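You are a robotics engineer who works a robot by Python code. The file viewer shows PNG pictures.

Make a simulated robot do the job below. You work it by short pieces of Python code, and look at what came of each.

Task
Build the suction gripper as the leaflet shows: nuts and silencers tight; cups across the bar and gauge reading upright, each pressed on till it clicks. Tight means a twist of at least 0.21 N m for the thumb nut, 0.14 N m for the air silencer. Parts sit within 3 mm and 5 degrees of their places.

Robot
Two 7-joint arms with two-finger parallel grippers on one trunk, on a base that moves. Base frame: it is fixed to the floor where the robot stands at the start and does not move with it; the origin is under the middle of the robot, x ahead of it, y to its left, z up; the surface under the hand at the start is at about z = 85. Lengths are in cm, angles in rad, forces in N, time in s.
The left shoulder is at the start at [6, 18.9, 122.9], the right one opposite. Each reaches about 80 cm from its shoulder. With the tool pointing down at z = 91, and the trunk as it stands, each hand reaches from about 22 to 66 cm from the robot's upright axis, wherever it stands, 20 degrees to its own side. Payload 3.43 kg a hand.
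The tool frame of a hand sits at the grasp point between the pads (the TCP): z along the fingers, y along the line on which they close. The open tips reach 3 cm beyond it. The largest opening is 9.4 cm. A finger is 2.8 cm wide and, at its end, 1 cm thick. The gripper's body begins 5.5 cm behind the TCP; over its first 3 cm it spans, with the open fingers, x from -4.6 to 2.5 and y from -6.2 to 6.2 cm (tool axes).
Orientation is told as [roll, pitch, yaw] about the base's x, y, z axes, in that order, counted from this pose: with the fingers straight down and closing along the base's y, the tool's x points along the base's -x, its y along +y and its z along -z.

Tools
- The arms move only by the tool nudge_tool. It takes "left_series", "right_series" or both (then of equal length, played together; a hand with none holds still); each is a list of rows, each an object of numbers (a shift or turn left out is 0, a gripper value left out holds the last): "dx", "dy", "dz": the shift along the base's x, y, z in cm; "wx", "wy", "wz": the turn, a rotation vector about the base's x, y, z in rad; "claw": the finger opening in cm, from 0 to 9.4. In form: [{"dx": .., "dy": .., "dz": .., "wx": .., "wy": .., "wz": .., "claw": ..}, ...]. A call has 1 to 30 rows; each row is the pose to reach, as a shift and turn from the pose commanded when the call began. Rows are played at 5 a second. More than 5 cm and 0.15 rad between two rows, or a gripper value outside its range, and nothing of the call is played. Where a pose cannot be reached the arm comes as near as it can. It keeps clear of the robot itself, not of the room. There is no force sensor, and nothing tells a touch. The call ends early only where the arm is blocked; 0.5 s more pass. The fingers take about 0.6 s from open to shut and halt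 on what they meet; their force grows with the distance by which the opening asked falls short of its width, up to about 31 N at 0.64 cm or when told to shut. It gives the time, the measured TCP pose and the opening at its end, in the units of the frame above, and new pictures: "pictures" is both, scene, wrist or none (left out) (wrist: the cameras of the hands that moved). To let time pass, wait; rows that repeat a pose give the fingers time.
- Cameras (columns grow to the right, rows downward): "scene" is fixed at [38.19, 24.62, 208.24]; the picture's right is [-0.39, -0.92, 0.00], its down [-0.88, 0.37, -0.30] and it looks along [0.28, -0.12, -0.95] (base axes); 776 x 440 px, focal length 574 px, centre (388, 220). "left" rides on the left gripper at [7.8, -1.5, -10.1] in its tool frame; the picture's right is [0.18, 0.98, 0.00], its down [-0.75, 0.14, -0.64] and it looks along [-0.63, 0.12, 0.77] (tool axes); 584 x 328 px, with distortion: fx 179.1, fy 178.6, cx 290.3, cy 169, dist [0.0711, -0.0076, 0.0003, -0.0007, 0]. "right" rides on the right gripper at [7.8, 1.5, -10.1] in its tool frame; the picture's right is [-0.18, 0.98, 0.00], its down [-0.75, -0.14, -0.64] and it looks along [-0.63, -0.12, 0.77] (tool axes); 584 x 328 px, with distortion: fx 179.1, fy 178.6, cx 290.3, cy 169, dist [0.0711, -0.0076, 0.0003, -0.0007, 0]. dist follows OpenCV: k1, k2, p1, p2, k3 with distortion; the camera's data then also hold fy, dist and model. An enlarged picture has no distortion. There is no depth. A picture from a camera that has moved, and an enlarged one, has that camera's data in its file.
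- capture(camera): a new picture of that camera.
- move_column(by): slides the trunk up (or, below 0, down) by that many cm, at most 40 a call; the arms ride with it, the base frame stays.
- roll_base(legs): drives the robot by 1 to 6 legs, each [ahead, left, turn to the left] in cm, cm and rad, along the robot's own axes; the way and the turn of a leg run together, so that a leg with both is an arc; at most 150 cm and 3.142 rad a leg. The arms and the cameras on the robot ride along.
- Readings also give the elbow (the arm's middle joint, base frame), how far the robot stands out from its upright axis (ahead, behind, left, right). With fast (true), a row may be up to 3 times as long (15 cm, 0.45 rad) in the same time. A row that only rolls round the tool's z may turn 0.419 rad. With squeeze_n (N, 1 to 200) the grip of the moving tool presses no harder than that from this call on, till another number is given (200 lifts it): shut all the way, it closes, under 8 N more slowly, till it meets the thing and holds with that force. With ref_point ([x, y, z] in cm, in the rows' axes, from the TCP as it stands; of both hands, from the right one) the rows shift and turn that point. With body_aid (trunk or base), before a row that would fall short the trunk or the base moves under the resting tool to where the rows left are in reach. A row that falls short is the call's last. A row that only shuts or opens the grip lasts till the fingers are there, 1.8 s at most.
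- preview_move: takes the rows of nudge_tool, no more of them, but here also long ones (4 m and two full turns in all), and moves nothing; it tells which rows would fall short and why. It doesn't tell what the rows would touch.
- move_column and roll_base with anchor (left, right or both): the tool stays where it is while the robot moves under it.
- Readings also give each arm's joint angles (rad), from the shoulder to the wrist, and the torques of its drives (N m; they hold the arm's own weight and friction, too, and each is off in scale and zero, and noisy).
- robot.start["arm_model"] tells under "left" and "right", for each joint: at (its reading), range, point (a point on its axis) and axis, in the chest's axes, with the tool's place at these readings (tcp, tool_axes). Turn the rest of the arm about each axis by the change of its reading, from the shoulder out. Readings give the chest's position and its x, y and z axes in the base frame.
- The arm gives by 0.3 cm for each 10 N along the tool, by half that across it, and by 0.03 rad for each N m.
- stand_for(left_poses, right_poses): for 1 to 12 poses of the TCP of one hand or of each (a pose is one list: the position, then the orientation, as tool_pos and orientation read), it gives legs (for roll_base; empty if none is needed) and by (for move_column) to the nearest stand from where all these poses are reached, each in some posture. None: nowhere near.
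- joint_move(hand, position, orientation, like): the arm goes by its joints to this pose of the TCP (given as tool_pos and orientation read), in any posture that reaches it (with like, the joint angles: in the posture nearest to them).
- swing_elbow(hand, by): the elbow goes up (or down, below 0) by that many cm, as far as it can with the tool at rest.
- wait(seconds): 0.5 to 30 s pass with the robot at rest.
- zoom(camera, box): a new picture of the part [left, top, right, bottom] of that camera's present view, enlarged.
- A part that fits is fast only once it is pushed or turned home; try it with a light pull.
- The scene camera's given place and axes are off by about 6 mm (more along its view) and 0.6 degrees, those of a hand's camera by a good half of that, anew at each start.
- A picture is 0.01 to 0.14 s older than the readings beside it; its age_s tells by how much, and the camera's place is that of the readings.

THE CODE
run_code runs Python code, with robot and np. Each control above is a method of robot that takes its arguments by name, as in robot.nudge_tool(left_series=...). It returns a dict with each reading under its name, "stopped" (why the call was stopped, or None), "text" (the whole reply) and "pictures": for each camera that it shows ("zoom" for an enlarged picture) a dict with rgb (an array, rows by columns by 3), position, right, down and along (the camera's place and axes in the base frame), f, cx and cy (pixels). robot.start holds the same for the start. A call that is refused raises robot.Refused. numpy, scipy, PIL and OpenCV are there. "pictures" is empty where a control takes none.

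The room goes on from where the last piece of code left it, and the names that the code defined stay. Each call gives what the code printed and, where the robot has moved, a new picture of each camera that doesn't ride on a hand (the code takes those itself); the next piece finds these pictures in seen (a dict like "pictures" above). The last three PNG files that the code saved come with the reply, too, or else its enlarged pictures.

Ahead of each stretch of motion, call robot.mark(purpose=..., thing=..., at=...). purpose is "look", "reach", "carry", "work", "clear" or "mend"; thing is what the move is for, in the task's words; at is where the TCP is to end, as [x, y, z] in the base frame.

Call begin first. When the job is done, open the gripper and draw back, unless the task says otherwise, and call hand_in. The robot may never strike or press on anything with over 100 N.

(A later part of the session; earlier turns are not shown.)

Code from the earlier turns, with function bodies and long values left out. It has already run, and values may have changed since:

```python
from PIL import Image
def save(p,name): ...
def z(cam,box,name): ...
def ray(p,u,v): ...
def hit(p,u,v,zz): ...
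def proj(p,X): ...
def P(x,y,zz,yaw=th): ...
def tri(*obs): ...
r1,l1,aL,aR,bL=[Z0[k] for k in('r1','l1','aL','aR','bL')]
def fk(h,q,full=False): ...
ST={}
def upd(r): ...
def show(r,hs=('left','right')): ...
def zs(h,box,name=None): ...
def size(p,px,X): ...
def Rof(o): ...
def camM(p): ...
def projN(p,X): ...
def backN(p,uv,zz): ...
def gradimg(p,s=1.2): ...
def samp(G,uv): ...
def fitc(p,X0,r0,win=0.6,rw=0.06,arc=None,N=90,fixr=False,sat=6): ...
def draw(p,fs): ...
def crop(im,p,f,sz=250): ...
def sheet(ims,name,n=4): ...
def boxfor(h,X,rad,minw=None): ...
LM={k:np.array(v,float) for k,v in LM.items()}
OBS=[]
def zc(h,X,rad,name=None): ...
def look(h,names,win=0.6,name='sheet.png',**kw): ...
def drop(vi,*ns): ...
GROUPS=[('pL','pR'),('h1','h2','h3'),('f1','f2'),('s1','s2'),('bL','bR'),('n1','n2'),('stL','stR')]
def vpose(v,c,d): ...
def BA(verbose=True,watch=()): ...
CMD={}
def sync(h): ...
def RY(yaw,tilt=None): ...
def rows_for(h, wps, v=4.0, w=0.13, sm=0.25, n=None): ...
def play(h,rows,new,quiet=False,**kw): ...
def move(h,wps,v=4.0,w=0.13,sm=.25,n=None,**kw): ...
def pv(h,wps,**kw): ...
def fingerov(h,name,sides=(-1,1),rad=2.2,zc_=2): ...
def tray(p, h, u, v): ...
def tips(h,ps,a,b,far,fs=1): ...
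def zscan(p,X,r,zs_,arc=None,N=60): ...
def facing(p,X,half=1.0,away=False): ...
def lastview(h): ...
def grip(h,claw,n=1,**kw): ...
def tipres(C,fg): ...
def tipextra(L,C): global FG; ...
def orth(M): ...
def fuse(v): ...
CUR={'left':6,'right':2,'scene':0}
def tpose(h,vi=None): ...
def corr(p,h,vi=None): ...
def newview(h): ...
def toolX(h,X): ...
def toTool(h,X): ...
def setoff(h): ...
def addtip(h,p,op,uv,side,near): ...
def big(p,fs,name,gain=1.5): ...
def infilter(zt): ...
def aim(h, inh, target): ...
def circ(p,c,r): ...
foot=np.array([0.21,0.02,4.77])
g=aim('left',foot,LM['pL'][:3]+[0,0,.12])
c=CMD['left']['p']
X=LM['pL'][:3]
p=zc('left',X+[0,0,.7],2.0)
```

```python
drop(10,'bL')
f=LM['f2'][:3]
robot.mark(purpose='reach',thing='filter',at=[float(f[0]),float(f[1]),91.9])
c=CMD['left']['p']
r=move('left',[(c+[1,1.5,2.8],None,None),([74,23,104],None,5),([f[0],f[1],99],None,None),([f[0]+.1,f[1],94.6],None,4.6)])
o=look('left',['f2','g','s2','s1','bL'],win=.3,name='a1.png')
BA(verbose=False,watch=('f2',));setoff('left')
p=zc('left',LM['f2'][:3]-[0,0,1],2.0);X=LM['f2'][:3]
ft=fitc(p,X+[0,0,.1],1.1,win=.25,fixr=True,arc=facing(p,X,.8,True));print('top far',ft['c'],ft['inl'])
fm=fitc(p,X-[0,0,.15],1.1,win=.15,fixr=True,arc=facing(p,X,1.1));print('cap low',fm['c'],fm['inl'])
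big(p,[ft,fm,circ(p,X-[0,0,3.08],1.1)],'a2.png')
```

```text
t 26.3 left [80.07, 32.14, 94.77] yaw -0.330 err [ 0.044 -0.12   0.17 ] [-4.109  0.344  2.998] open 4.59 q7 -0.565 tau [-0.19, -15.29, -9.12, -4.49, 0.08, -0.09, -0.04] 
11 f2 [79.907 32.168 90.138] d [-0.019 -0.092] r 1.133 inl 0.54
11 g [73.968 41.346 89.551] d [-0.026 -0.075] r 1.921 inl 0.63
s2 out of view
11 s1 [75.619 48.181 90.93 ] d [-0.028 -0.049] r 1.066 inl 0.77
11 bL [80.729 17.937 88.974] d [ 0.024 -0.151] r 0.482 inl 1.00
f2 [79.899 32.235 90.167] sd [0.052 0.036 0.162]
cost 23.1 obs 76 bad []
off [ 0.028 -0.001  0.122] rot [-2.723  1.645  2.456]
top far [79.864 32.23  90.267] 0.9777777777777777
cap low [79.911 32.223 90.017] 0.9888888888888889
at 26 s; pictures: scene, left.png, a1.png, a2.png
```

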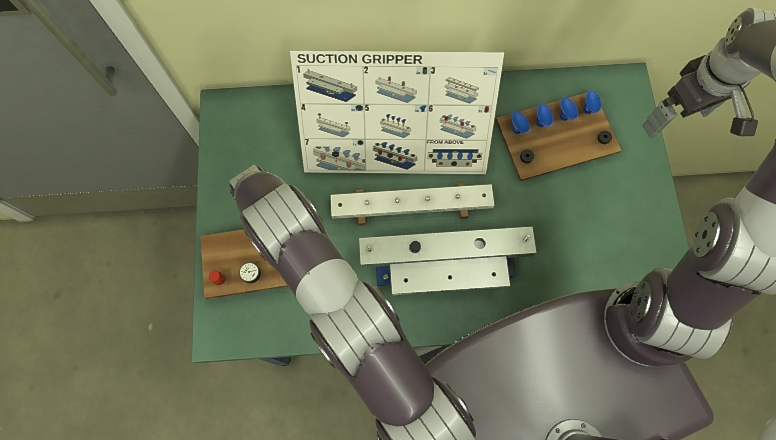

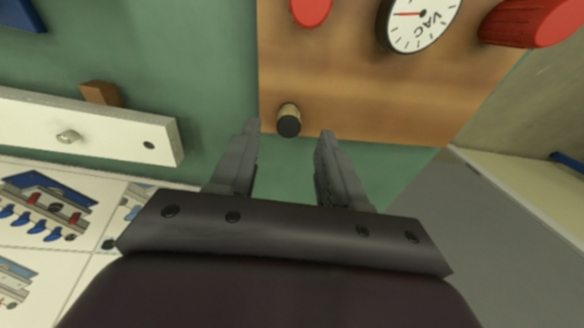

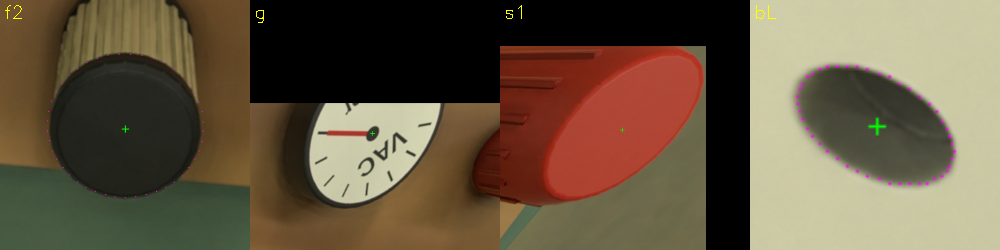

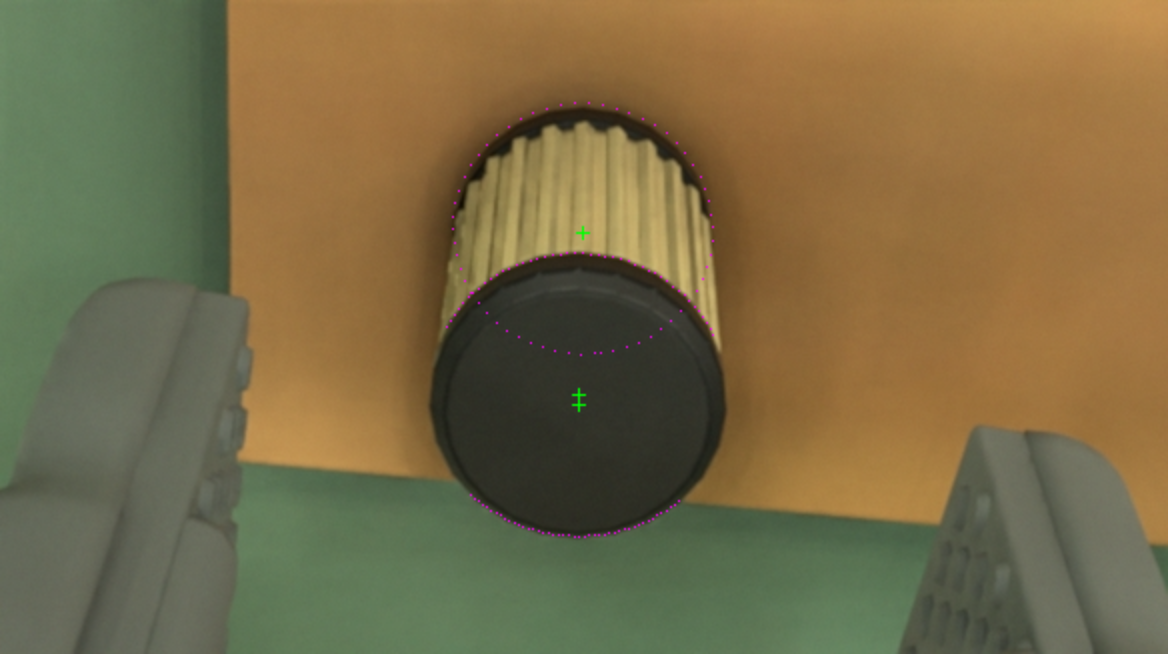

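```python
g=aim('left',[0,0,1.9],LM['f2'][:3])
r=move('left',[(g+[0,0,1.2],None,4.0),(g,None,3.4)],v=1.5)
r=grip('left',0,squeeze_n=15)
o=look('left',['s1','bL'],win=.3,name='a1.png');BA(verbose=False)
inh=toTool('left',LM['f2'][:3]);print('in hand',inh)
robot.mark(purpose='carry',thing='filter',at=[59.6,-5.0,98.0])
c=CMD['left']['p'];t=LM['pR'][:3]
r=move('left',[(c+[0,0,5],None,None),([75,22,104.5],None,None),([t[0]+2,t[1]+3,104],None,None),([t[0],t[1],102.5],None,None),([t[0],t[1],t[2]+5.45],None,None)])
o=look('left',['pR','h2','h3','stL','stR','bL','bR','n1'],win=.25,name='a1.png')
```

```text
t 27.5 left [79.98, 32.32, 91.94] yaw -0.330 err [ 0.107  0.079 -0.005] [-0.322 -0.947  4.   ] open 3.37 q7 -0.56 tau [0.51, -14.9, -9.73, -4.81, 0.11, 0.01, -0.08] 
t 28.4 left [79.99, 32.32, 91.96] yaw -0.330 err [0.117 0.079 0.015] [-1.549  4.754  3.006] open 2.08 q7 -0.557 tau [-0.27, -15.22, -9.43, -4.73, 0.01, -0.02, -0.03] 
s1 out of view
12 bL [80.778 18.01  89.014] d [ 0.105 -0.058] r 0.481 inl 0.99
cost 24.5 obs 77 bad []
in hand [-0.052 -0.084  1.771]
t 31.9 left [59.6, -4.97, 100.47] yaw -0.330 err [ 0.041  0.014 -0.095] [0.344 4.109 3.002] open 2.08 q7 0.45 tau [-0.6, -12.04, -8.16, -3.22, -0.02, 0.02, -0.01] 
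13 pR [59.479 -4.955 95.115] d [-0.08   0.029] r 1.194 inl 0.47
13 h2 [55.617  3.398 93.918] d [-0.064 -0.019] r 0.481 inl 0.96
13 h3 [52.718 -5.048 93.918] d [-0.037  0.047] r 0.490 inl 0.89
13 stL [66.777 16.319 98.329] d [-0.156 -0.154] r 0.296 inl 0.93
13 stR [ 56.46  -13.672  98.329] d [-0.071  0.121] r 0.296 inl 1.00
13 bL [80.497 17.98  89.027] d [-0.18  -0.083] r 0.468 inl 1.00
13 bR [ 69.773 -12.519  89.026] d [-0.5   -0.322] r 1.062 inl 0.08
13 n1 [ 75.05  -25.738  88.065] d [-0.37  0.2 ] r 0.012 inl 0.50
at 32 s; pictures: scene, left.png, a1.png
```

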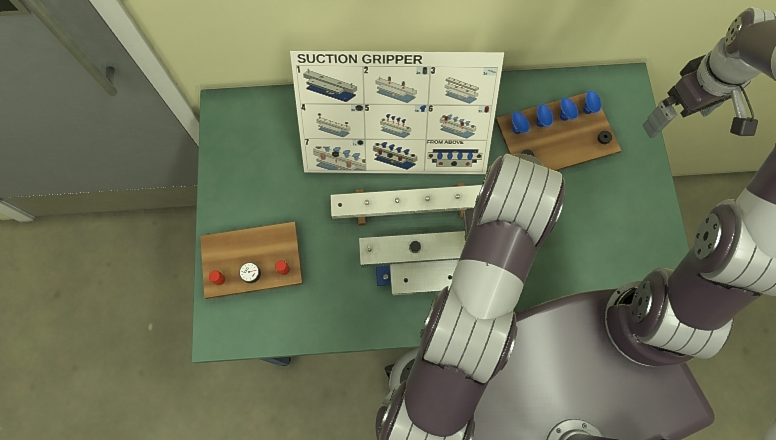

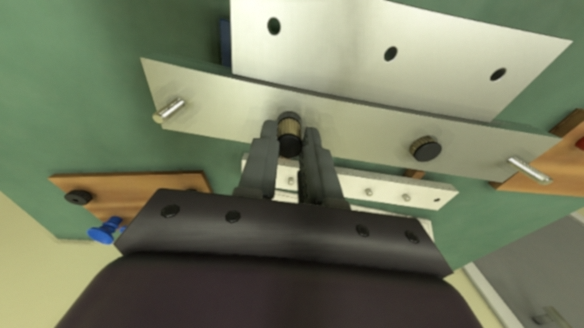

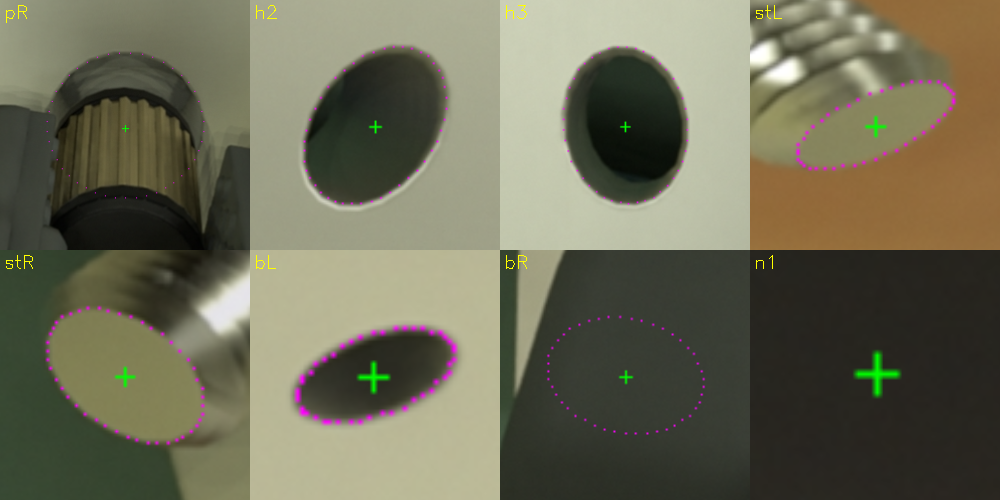

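```python
drop(CUR['left'],'pR')
BA(verbose=False);setoff('left')
p=zc('left',toolX('left',[0,0,3.5])[0],2.2);X=toolX('left',[inh[0],0,inh[2]])[0]
ft=fitc(p,X+[0,0,.1],1.1,win=.25,fixr=True,arc=facing(p,X,.8,True));print('top far',toTool('left',ft['c']),ft['inl'])
fm=fitc(p,X-[0,0,.15],1.1,win=.15,fixr=True,arc=facing(p,X,1.1));print('cap low',toTool('left',fm['c']),fm['inl'])
foot=(toTool('left',ft['c'])+toTool('left',fm['c']))/2;foot[2]=inh[2]+3.08
print('pocket in tool',toTool('left',LM['pR'][:3]),'foot',foot)
big(p,[circ(p,LM['pR'][:3],1.19),circ(p,toolX('left',foot)[0],1.1)],'a2.png')
```

```text
cost 129.4 obs 84 bad [(13, 'bR', [0.44, 0.18])]
off [ 0.088  0.002 -0.018] rot [-0.404  2.585  3.466]
top far [ 0.    -0.018  1.672] 0.7
cap low [-0.069 -0.012  1.921] 0.8333333333333334
pocket in tool [ 0.091 -0.033  5.46 ] foot [-0.034 -0.015  4.851]
at 32 s; pictures: a2.png
```

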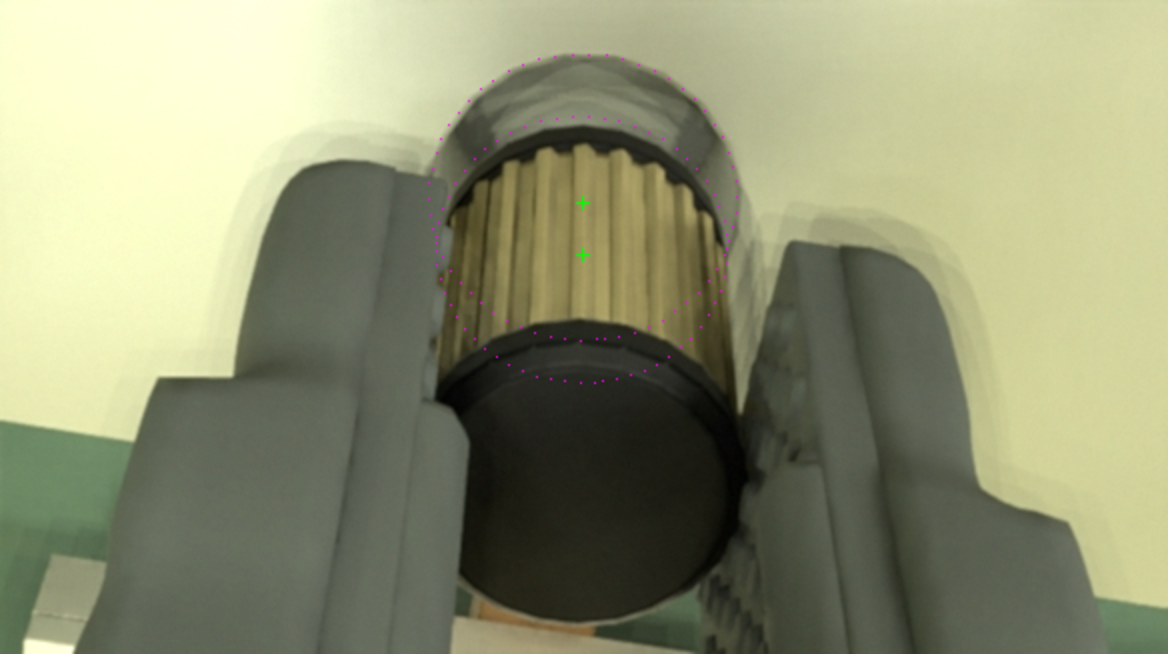

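```python
drop(13,'bR','n1')
_look=look
def look(h,names,**kw):
    o=_look(h,names,**kw)
    for n,f in list(o.items()):
        if f['inl']<.45 or abs(f['r']/LM[n][3]-1)>.12: drop(CUR[h],n);print('  dropped',n)
    return o
BA(verbose=False);foot[0]=-.05
g=aim('left',foot,LM['pR'][:3]+[0,0,.12]);print(g-CMD['left']['p'])
r=move('left',[(g,None,None)],n=2)
o=look('left',['h2','h3','stL','stR','bL'],win=.25,name='a1.png')
BA(verbose=False);setoff('left')
print('pocket in tool',toTool('left',LM['pR'][:3]),'foot',foot)
p=zc('left',toolX('left',[0,0,4.5])[0],2.0)
big(p,[circ(p,LM['pR'][:3],1.19),circ(p,toolX('left',foot)[0],1.1)],'a2.png')
```

```text
cost 27.7 obs 82 bad []
[-0.111  0.057 -0.435]
t 33.1 left [59.61, -4.75, 100.13] yaw -0.330 err [0.162 0.177 0.   ] [0.344 4.109 3.002] open 2.08 q7 0.447 tau [-0.26, -12.59, -7.76, -2.77, -0.02, -0.04, 0.04] 
14 h2 [55.681  3.469 93.907] d [0.01  0.042] r 0.485 inl 0.87
14 h3 [52.77  -5.046 93.908] d [0.024 0.03 ] r 0.493 inl 0.91
14 stL [66.94  16.543 98.322] d [0.007 0.064] r 0.297 inl 0.92
14 stR [ 56.568 -13.758  98.321] d [0.052 0.012] r 0.299 inl 1.00
14 bL [80.664 18.134 89.03 ] d [-0.006  0.068] r 0.470 inl 1.00
cost 29.2 obs 87 bad []
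off [0.118 0.125 0.011] rot [0.556 4.1   2.501]
pocket in tool [-0.055 -0.151  5.017] foot [-0.05  -0.015  4.851]
at 33 s; pictures: scene, left.png, a1.png, a2.png
```

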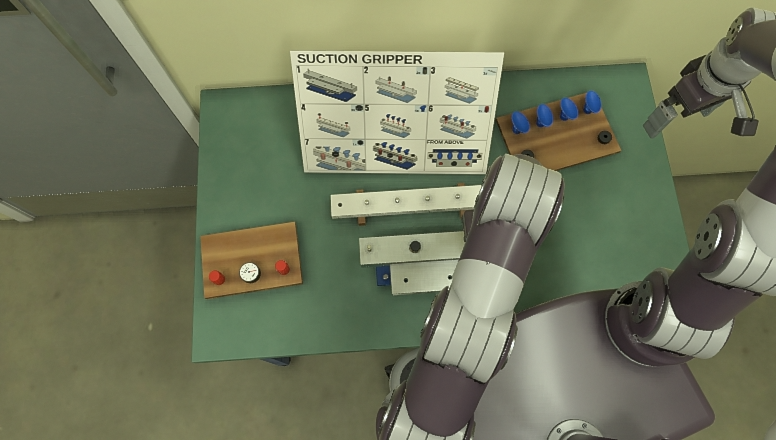

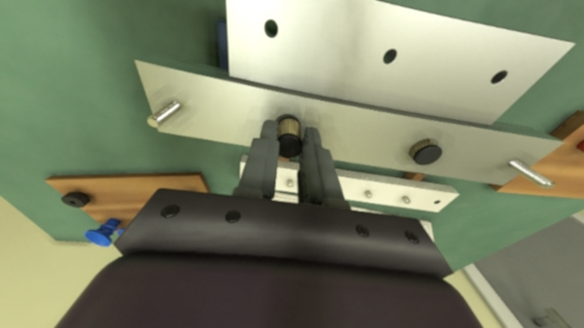

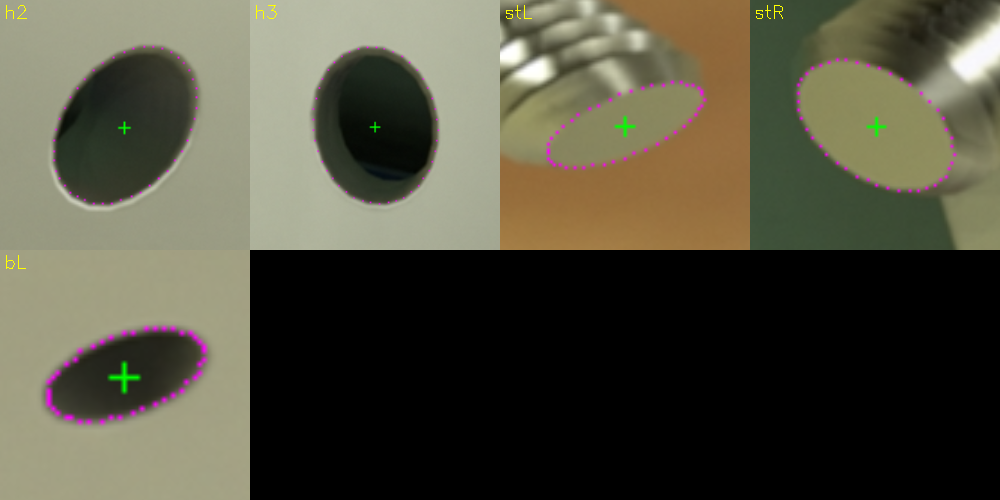

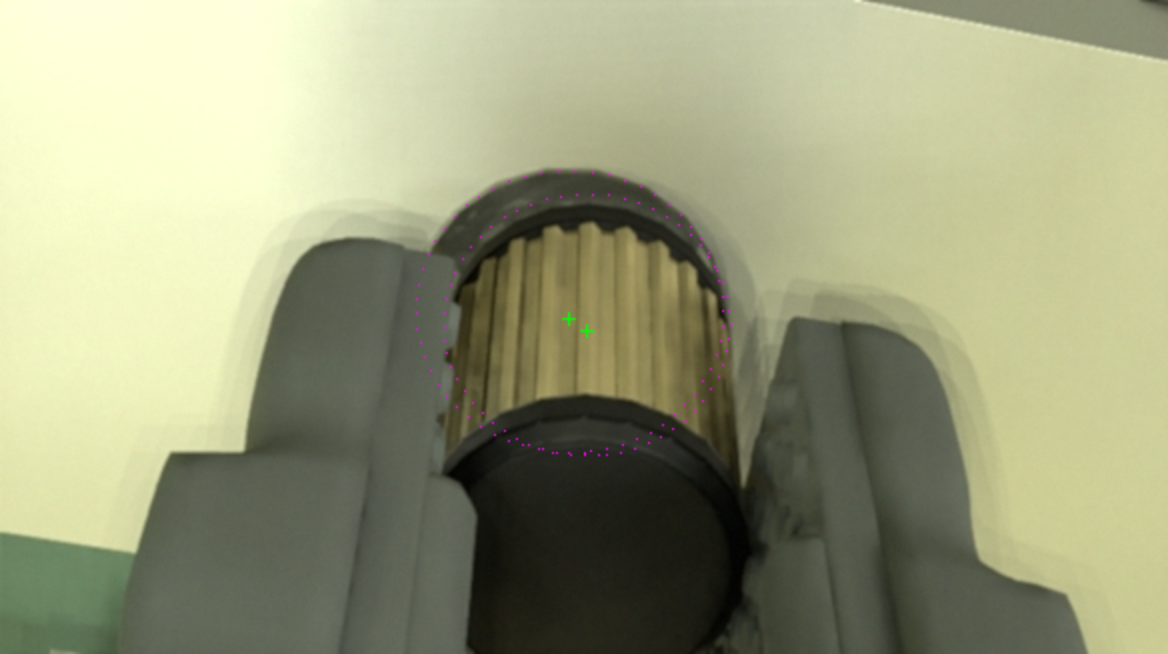

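```python
g=aim('left',foot,LM['pR'][:3]+[0,0,.08]);print(g-CMD['left']['p'])
r=move('left',[(g,None,None)],n=2)
def loc(h,names,win=.25):
    import io,contextlib
    with contextlib.redirect_stdout(io.StringIO()): o=look(h,names,win=win,name='a1.png')
    BA(verbose=False);setoff(h)
loc('left',['h2','h3','stL','stR','bL'])
e=toTool('left',LM['pR'][:3])-foot;print('err',e)
if np.hypot(*e[:2])<.07:
    g=aim('left',foot,LM['pR'][:3]+[0,0,-1.95])
    r=move('left',[(g,None,None)],v=.5)
    loc('left',['h2','h3','stL','stR','bL'])
print('pocket in tool',toTool('left',LM['pR'][:3]),'foot',foot)
p=zc('left',toolX('left',[0,0,3])[0],2.0)
big(p,[circ(p,LM['pR'][:3],1.19),circ(p,toolX('left',foot-[0,0,3.08])[0],1.1)],'a2.png')
```

```text
[-0.04  -0.131 -0.085]
t 33.7 left [59.43, -5.04, 99.99] yaw -0.330 err [ 0.022  0.018 -0.055] [0.344 4.109 3.002] open 2.08 q7 0.452 tau [-0.05, -12.08, -8.05, -3.11, 0.14, 0.05, -0.05] 
cost 32.5 obs 92 bad []
off [0.004 0.108 0.01 ] rot [1.756 3.838 2.112]
err [-0.095  0.032  0.085]
pocket in tool [-0.145  0.017  4.937] foot [-0.05  -0.015  4.851]
at 34 s; pictures: scene, left.png, a1.png, a2.png
```

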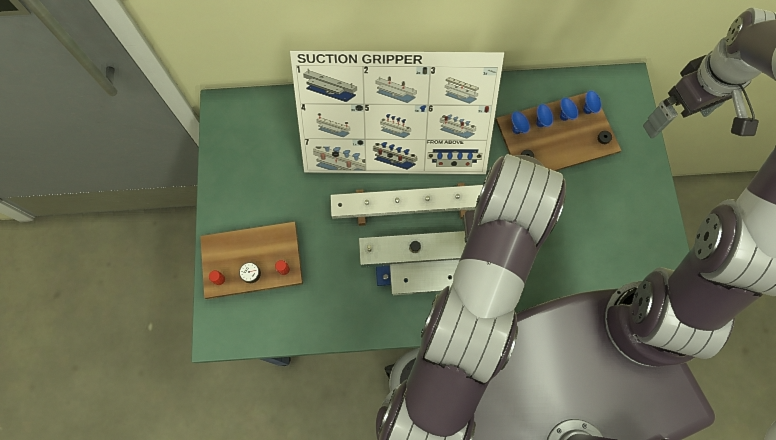

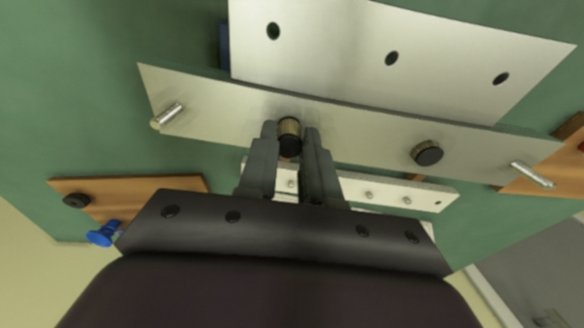

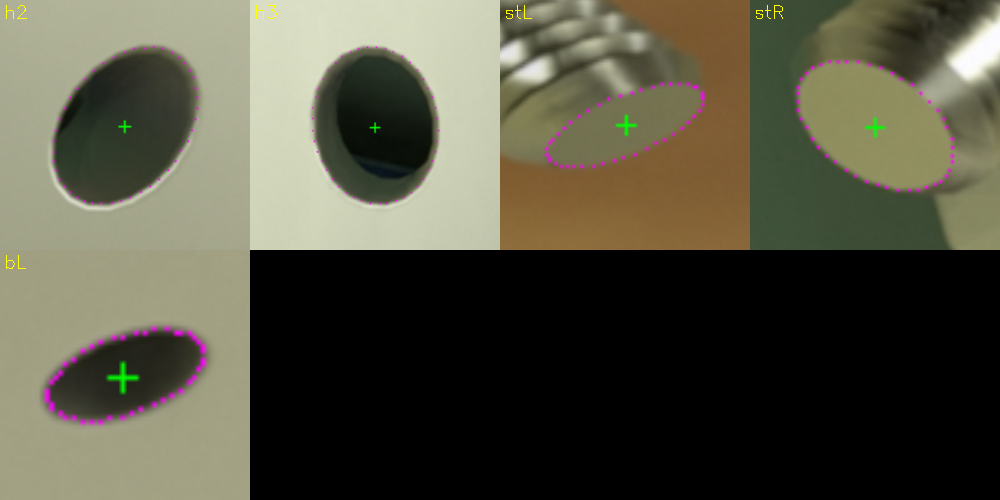

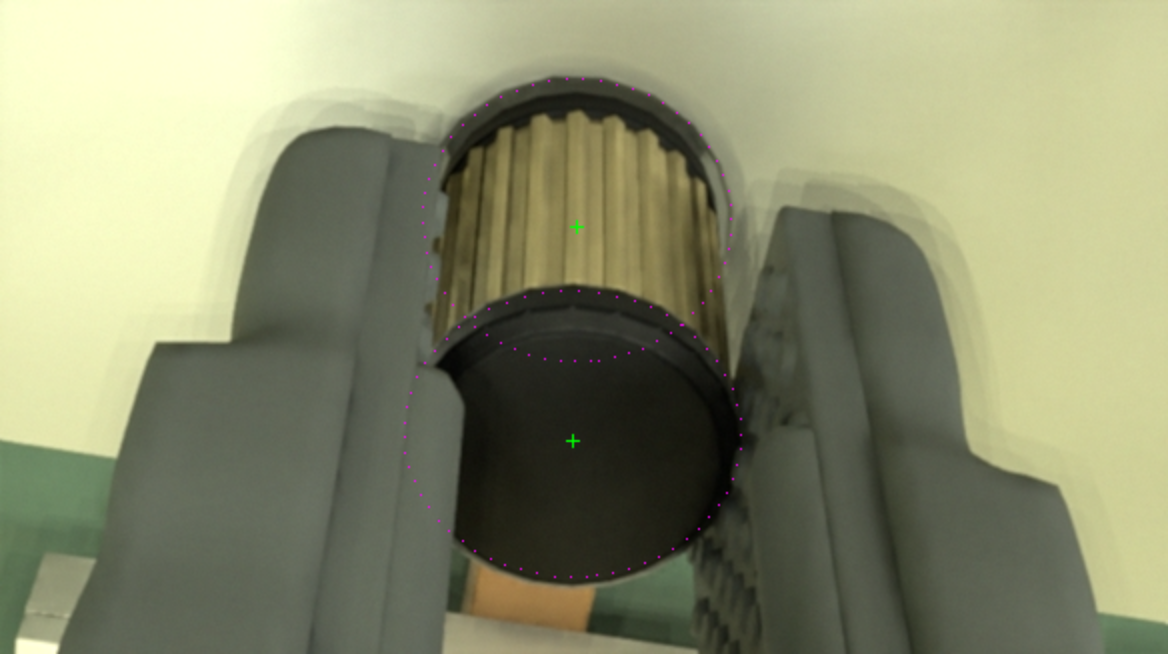

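```python
foot[0]=-.1
g=aim('left',foot,LM['pR'][:3]+[0,0,-1.95])
r=move('left',[(g,None,None)],v=.5)
loc('left',['h2','h3','stL','stR','bL'])
print('pocket in tool',toTool('left',LM['pR'][:3]),'foot',foot)
p=zc('left',toolX('left',[0,0,3])[0],2.0)
big(p,[circ(p,LM['pR'][:3],1.19),circ(p,toolX('left',foot-[0,0,3.08])[0],1.1)],'a2.png')
```

```text
t 35.2 left [59.45, -4.94, 98.13] yaw -0.330 err [-0.01   0.103  0.121] [0.344 4.109 3.002] open 2.08 q7 0.449 tau [-0.39, -12.88, -8.03, -2.36, -0.01, -0.07, 0.04] 
cost 36.0 obs 97 bad []
off [0.073 0.101 0.033] rot [1.526 4.182 2.505]
pocket in tool [-0.02  -0.033  2.923] foot [-0.1   -0.015  4.851]
at 35 s; pictures: scene, left.png, a1.png, a2.png
```

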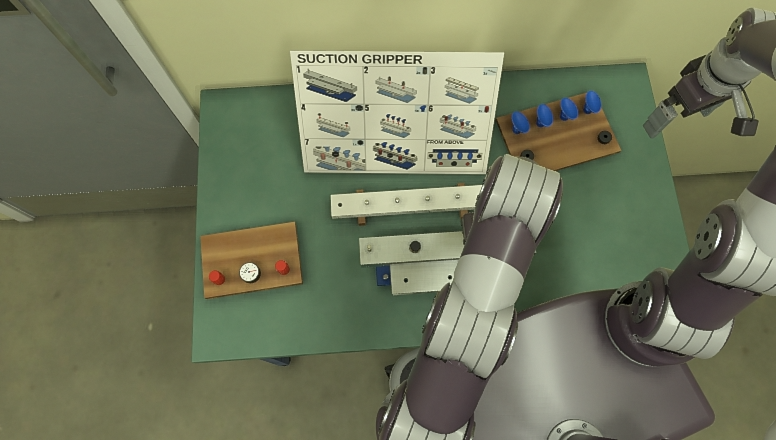

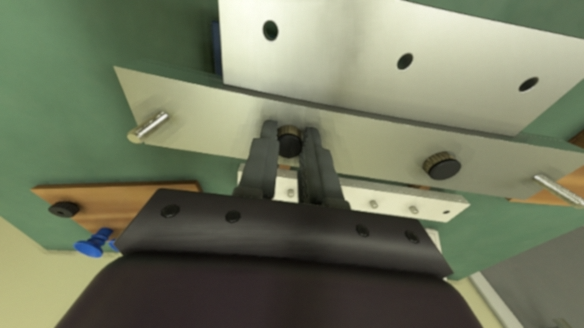

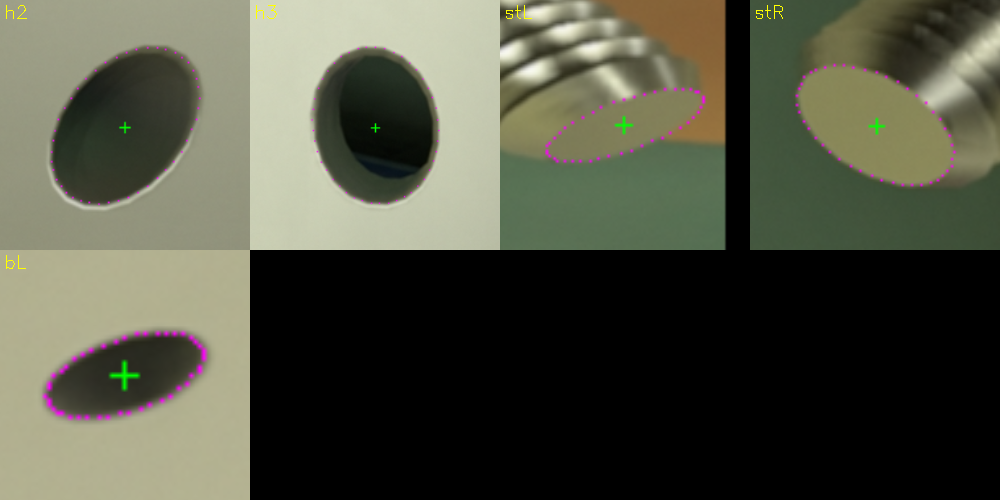

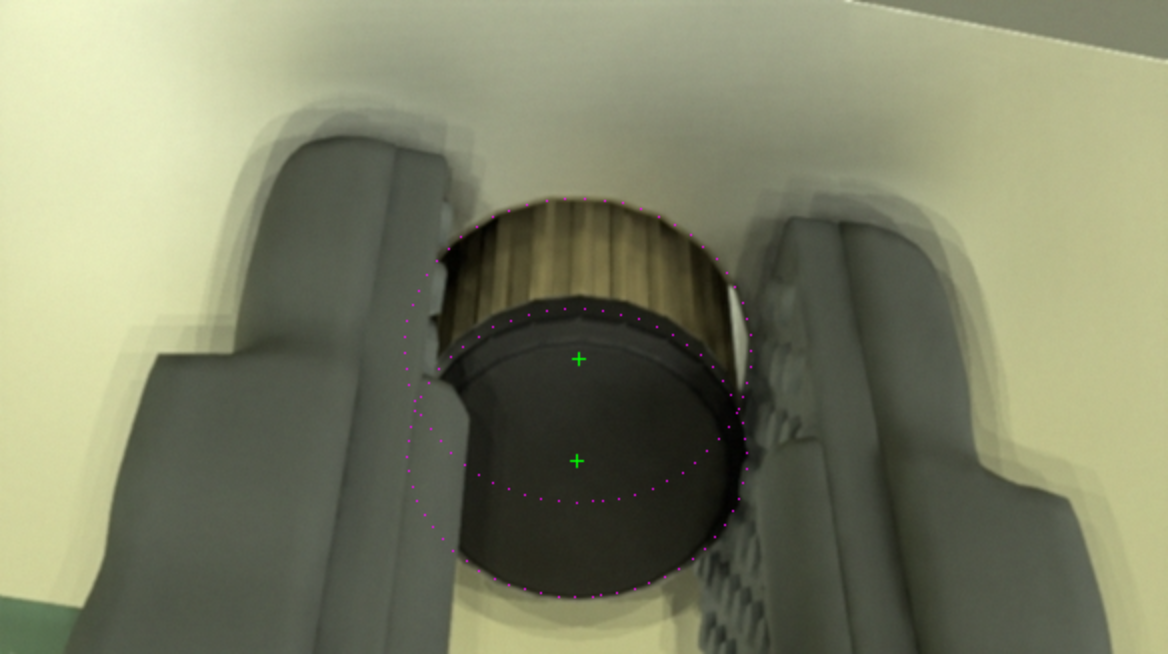

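```python
robot.mark(purpose='clear',thing='filter',at=[59.5,-5,102.5])
c=CMD['left']['p']
r=move('left',[(c+[0,0,.15],None,3.4),(c+[0,0,4.5],None,5.0)],v=1.3,sm=.05)
loc('left',['h1','h2','h3','stL','stR','bL'])
ims=[]
for n in('pL','pR'):
    X=LM[n][:3];p=zc('left',X+[0,0,.7],2.0)
    print(zscan(p,X,1.1,np.arange(X[2],X[2]+2,.02),facing(p,X)),zscan(p,X,1.1,np.arange(X[2],X[2]+2,.02),facing(p,X,.8,True)),X[2])
    ims.append(draw(p,[circ(p,X,1.19),circ(p,X+[0,0,1],1.1)]))
sheet(ims,'a2.png',2)
pS=corr(bL,'scene');zb=LM['bL'][2]
A,B=backN(pS,[[65,148],[71,274]],zb);print('bar corners',A,B,np.linalg.norm(A-B),(A+B)/2-LM['bL'][:3])
for zz in(87,87.2,87.4,87.6): print(zz,projN(pS,np.r_[B[:2],zz]))
ax=(LM['bL'][:3]-LM['bR'][:3]);ax/=np.linalg.norm(ax);bc=(LM['bL'][:3]+LM['bR'][:3])/2
for uv in([280,186],[460,174],[640,162]):
    for zz in(89.8,90,90.2):
        q=backN(pS,uv,zz)[0]-bc;print(zz,q@ax,q@[ax[1],-ax[0],0])
```

```text
t 36.9 left [59.52, -5.04, 102.47] yaw -0.330 err [ 0.06   0.003 -0.039] [2.216 0.3   1.999] open 4.97 q7 0.459 tau [0.27, -12.26, -7.99, -2.75, 0.09, 0.02, -0.08] 
cost 37.8 obs 103 bad []
off [ 0.024  0.136 -0.056] rot [2.105 0.943 1.445]
[(95.86, 0.65), (96.18, 0.52), (95.16, 0.45), (96.4, 0.44)] [(96.16, 0.77), (96.44, 0.19), (96.62, 0.12), (95.88, 0.04)] 95.11523228109952
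[(96.12, 0.94), (96.42, 0.66), (96.78, 0.22), (96.64, 0.21)] [(96.24, 0.99), (96.92, 0.45), (96.08, 0.38), (96.56, 0.35)] 95.11527497394827
bar corners [83.634 19.121 89.028] [78.926 20.708 89.028] 4.968019646729826 [0.616 1.858 0.   ]
87 [[ 76.134 290.729]]
87.2 [[ 75.634 289.101]]
87.4 [[ 75.133 287.468]]
87.6 [[ 74.631 285.831]]
89.8 10.026947462678079 0.12934274686386327
90 10.023688569538884 0.058104526055942365
90.2 10.020429676399694 -0.013133694751965208
89.8 3.3468206353134717 0.14164668845984027
90 3.3547731196207926 0.07038781772462414
90.2 3.362725603928115 -0.0008710530105777189
89.8 -3.347170664209987 0.1539761666451672
90 -3.3279835334622403 0.08269660312415372
90.2 -3.308796402714493 0.011417039603140118
at 37 s; pictures: scene, left.png, a1.png, a2.png
```

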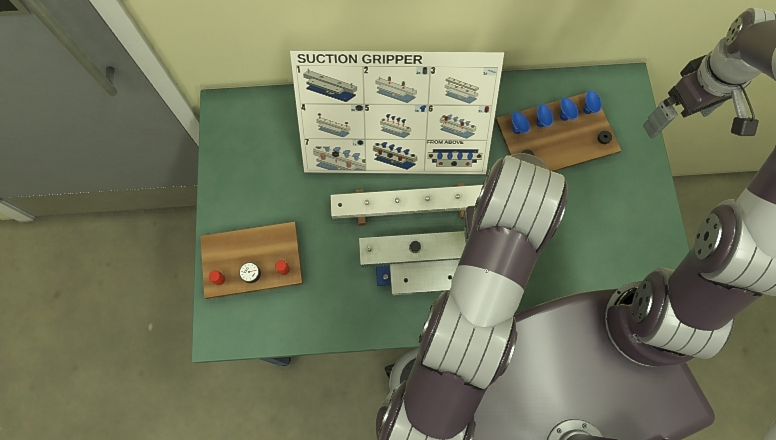

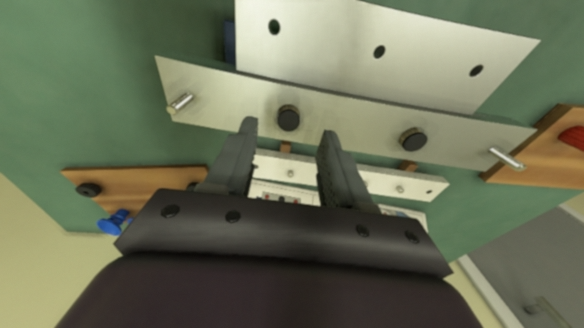

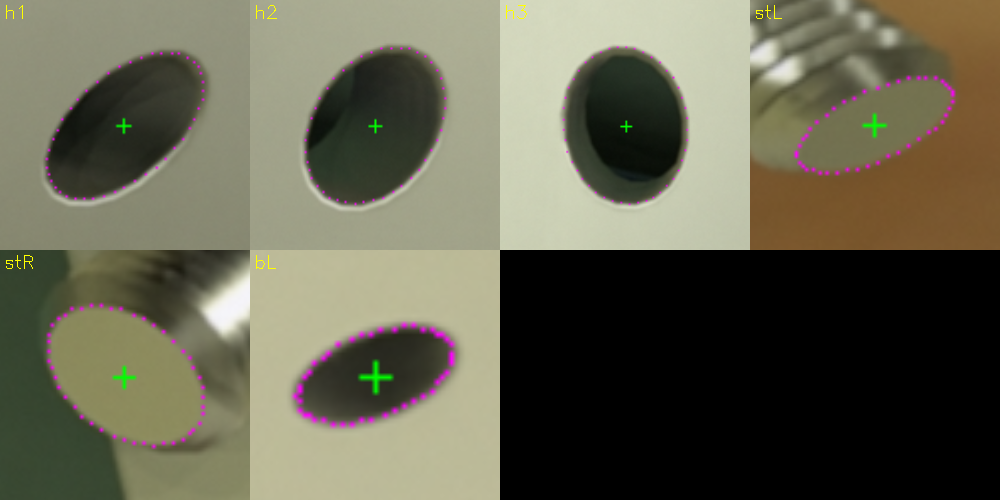

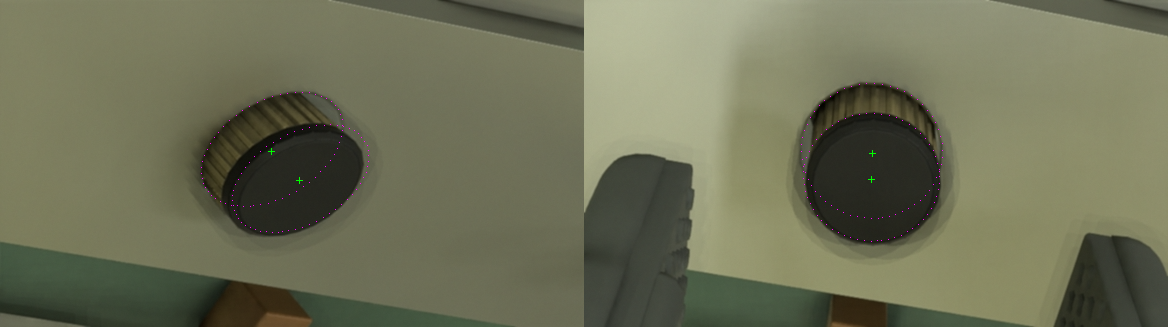

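```python
for i,s in enumerate([10.03,3.34,-3.34,-10.03]): LM['sp%d'%(i+1)]=np.r_[bc+ax*s+[0,0,1.17],.40]
GROUPS.append(('sp1','sp2','sp3','sp4'))
yb=np.arctan2(ax[1],ax[0])-np.pi;print(bc,yb)
robot.mark(purpose='reach',thing='bar',at=[float(bc[0]),float(bc[1]),90.5])
c=CMD['left']['p']
r=move('left',[([66,-1.5,103],-0.95,6),([bc[0]-1.5,bc[1]-.4,100],-1.65,7.2),([bc[0],bc[1],95.5],yb,7.2)])
o=look('left',['sp2','sp3','sp4','bR','stR','h2','h3','n1'],win=.3,name='a1.png',rw=.12)
o=look('scene',['sp1','sp2','sp3','sp4'],win=.3,name='a2.png',rw=.12)
```

```text
[75.452  2.93  89.026] -1.9026237105203792
t 40.3 left [75.29, 3.04, 95.58] yaw -1.903 err [-0.162  0.11   0.08 ] [1.296 3.784 3.624] open 7.2 q7 -1.491 tau [-0.3, -14.25, -9.48, -4.59, 0.05, 0.02, -0.01] 
18 sp2 [76.495  6.131 90.197] d [-0.045  0.044] r 0.351 inl 0.71
18 sp3 [74.32  -0.152 90.196] d [-0.044  0.077] r 0.369 inl 0.74
18 sp4 [72.157 -6.501 90.196] d [-0.027  0.052] r 0.332 inl 0.83
18 bR [ 69.539 -12.293  89.025] d [-0.7   -0.095] r 0.707 inl 0.00
18 stR [ 56.589 -13.824  98.33 ] d [ 0.085 -0.031] r 0.313 inl 0.00
18 h2 [55.63   3.46  93.907] d [-0.025  0.042] r 0.472 inl 0.83
18 h3 [52.707 -5.045 93.907] d [-0.021  0.048] r 0.455 inl 0.84
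18 n1 [ 75.155 -25.751  88.058] d [-0.223  0.188] r 0.328 inl 0.43
  dropped sp2
  dropped sp4
  dropped bR
  dropped stR
  dropped n1
0 sp1 [78.715 12.452 90.197] d [-0.005  0.04 ] r 0.407 inl 0.83
0 sp2 [76.227  5.793 90.197] d [-0.313 -0.294] r 0.354 inl 0.39
0 sp3 [74.615 -0.021 90.196] d [0.251 0.207] r 0.476 inl 0.33
0 sp4 [72.554 -6.205 90.196] d [0.37  0.348] r 0.341 inl 0.18
  dropped sp2
  dropped sp3
  dropped sp4
at 40 s; pictures: scene, a1.png, scene.png, a2.png
```

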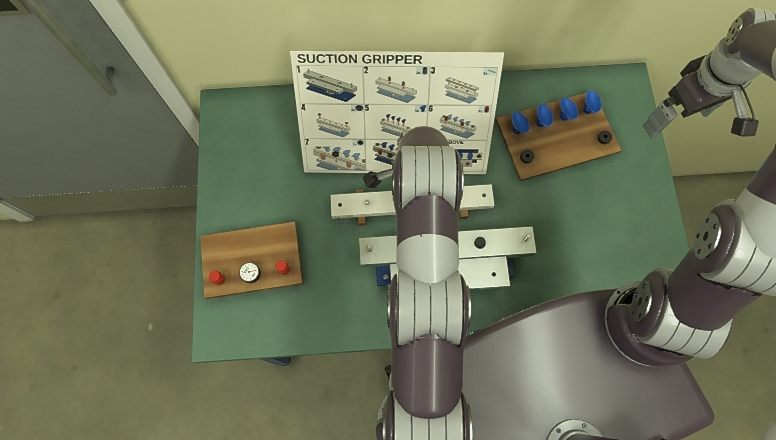

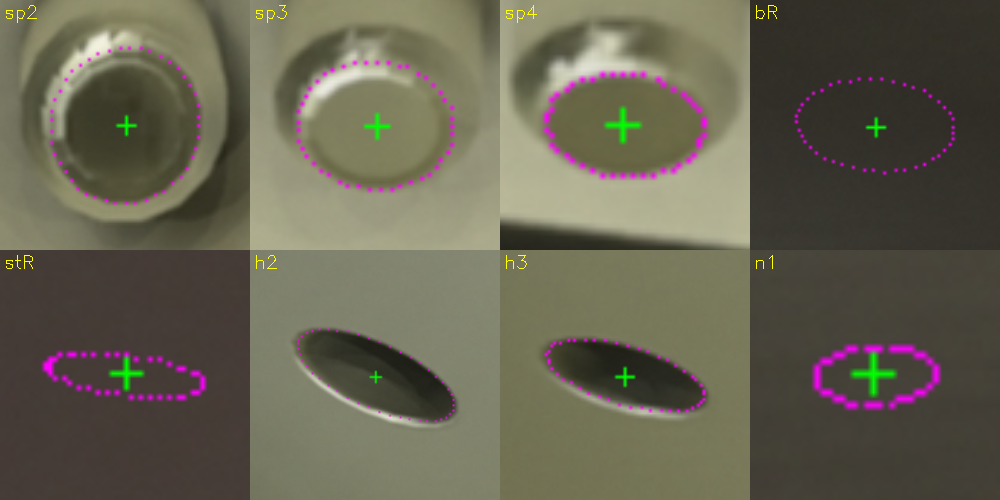

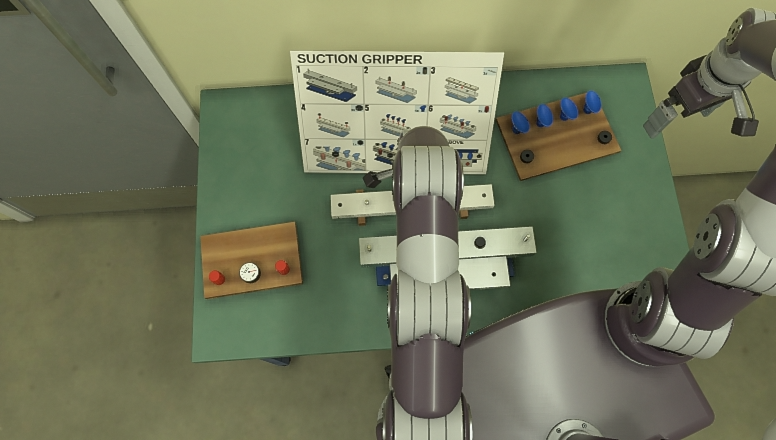

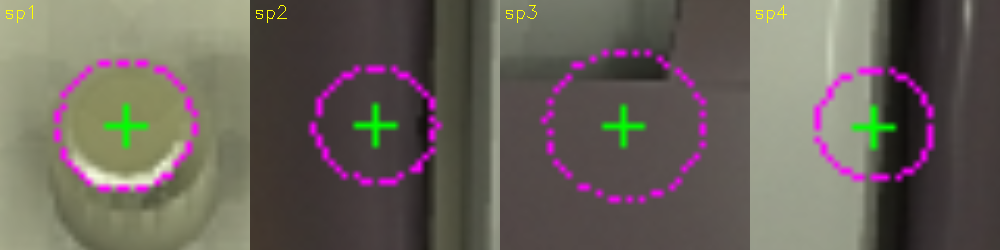

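```python
OBS[:]=[o for o in OBS if not o['n'].startswith('sp')]
BA(verbose=False);setoff('left')
bc=(LM['bL'][:3]+LM['bR'][:3])/2
g=aim('left',[0,0,1.35],bc)
r=move('left',[(g+[0,0,2.5],None,6.8),(g,yb-.003,6.2)],v=1.8)
r=grip('left',0,squeeze_n=200)
newview('left');o=_look('scene',[],name='a3.png')
def scene_meas(X,r0,win=.4,**kw):
    newview('scene');p=zc('scene',X,2);f=fitc(p,X,r0,win=win,**kw);f['p']=p;return f
ims=[]
for n in('bL','bR'):
    f=scene_meas(LM[n][:3],.48);print(n,f['c']-LM[n][:3],f['r'],f['inl'])
p=zc('left',toolX('left',[0,0,1.35])[0],5.5,'a2.png')
PB0=p;BAR0=dict(vi=CUR['left'],r=ST['r'])
```

```text
cost 38.3 obs 105 bad []
off [-0.071  0.154  0.016] rot [1.626 2.991 4.076]
t 41.7 left [75.5, 2.84, 90.39] yaw -1.906 err [-0.03   0.06   0.031] [2.868 2.186 6.627] open 6.26 q7 -1.485 tau [-0.21, -15.14, -8.8, -3.68, 0.02, -0.09, 0.04] 
t 42.6 left [75.52, 2.76, 90.38] yaw -1.906 err [-0.01  -0.02   0.021] [3.819 1.849 0.628] open 4.95 q7 -1.489 tau [-0.4, -15.39, -9.06, -4.23, -0.04, -0.09, 0.12] 
bL [ 0.137 -0.052  0.   ] 0.4831725023383002 1.0
bR [ 0.141 -0.057  0.   ] 0.48029867560760087 1.0
at 43 s; pictures: scene, left.png, scene.png, a2.png
```

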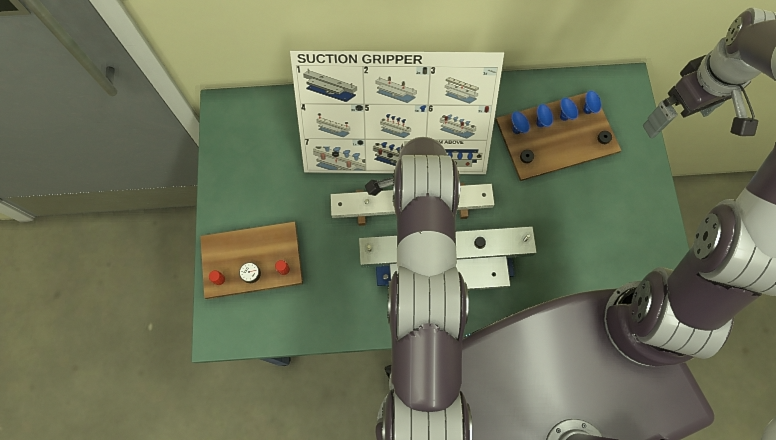

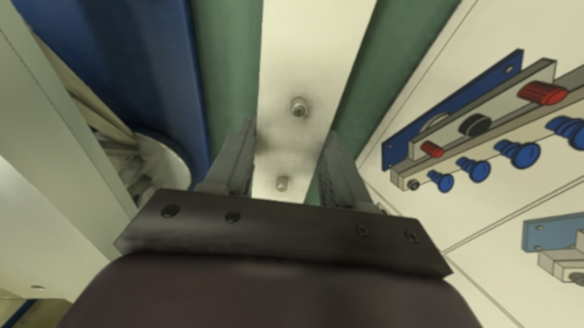

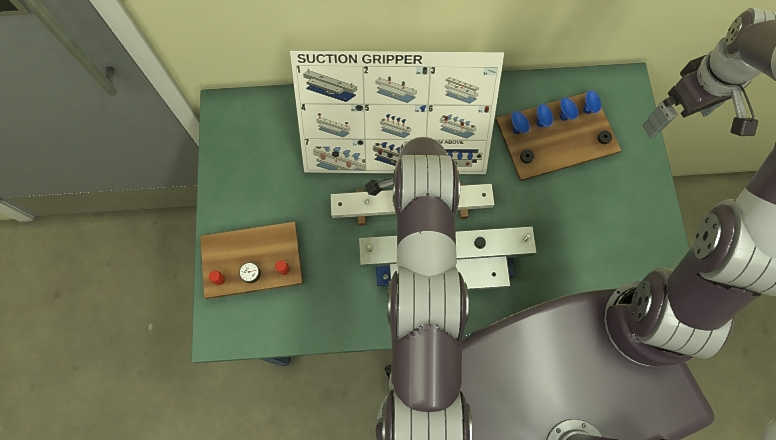

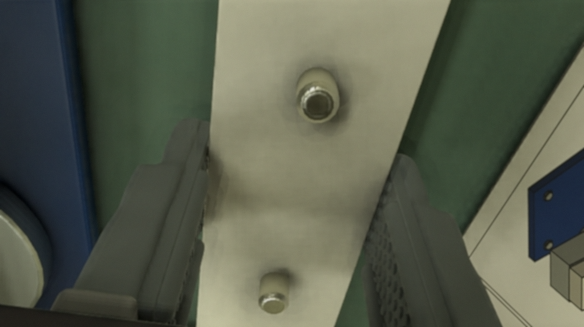

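```python
HB={n:toTool('left',scene_meas(LM[n][:3],.48)['c']) for n in('bL','bR')};print(HB)
sc=(LM['stL'][:3]+LM['stR'][:3])/2;d=LM['stL'][:3]-LM['stR'][:3];print(sc,np.arctan2(d[1],d[0])-np.pi,np.linalg.norm(d))
mid=(HB['bL']+HB['bR'])/2
g=aim('left',mid,sc+[0,0,1.9+.7])
robot.mark(purpose='carry',thing='bar',at=[float(g[0]),float(g[1]),98.3])
c=CMD['left']['p']
r=move('left',[(c+[-.3,0,7],None,None),([c[0]-2.5,c[1]-.3,103.7],None,None),([g[0]+1,g[1],104],None,None),(g,None,None)],v=2.8)
loc('left',['h1','h2','h3'])
def barstate():
    ims=[];E={}
    for n,s in(('bL','stL'),('bR','stR')):
        X=toolX('left',HB[n])[0];f=scene_meas(X,.48,win=.35);E[n]=f['c']
        print(n,'pred',X,'seen-pred',f['c']-X,'stud-seen',LM[s][:3]-f['c'],'r %.3f inl %.2f'%(f['r'],f['inl']))
        ims.append(draw(f['p'],[f,circ(f['p'],LM[s][:3],.3)])[60:380,188:588])
    sheet(ims,'a3.png',2);return E
E=barstate()
p=zc('left',toolX('left',[0,0,1.35])[0],5.5);
Image.fromarray(np.hstack([PB0['rgb'],p['rgb']]).astype(np.uint8)).save('a2.png');newview('left')
```

```text
{'bL': array([16.099, -0.007,  1.374]), 'bR': array([-15.902,   0.102,   1.276])}
[61.717  1.343 98.328] -1.9023230364928922 32.00349138690364
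t 45.2 left [61.72, 1.28, 102.2] yaw -1.906 err [ 0.067  0.038 -0.062] [ 3.246  6.282 -0.373] open 4.95 q7 -1.292 tau [0.24, -13.33, -8.29, -2.8, 0.07, -0.07, -0.05] 
cost 38.8 obs 106 bad []
off [ 0.08   0.149 -0.021] rot [ 3.212  5.457 -1.41 ]
bL pred [ 67.031  16.595 100.888] seen-pred [-0.1   -0.018  0.   ] stud-seen [-0.021 -0.103 -2.55 ] r 0.487 inl 1.00
bR pred [ 56.576 -13.651 100.945] seen-pred [-0.089  0.022  0.   ] stud-seen [ 0.003 -0.155 -2.606] r 0.486 inl 1.00
at 45 s; pictures: scene, a3.png, a2.png, left.png
```

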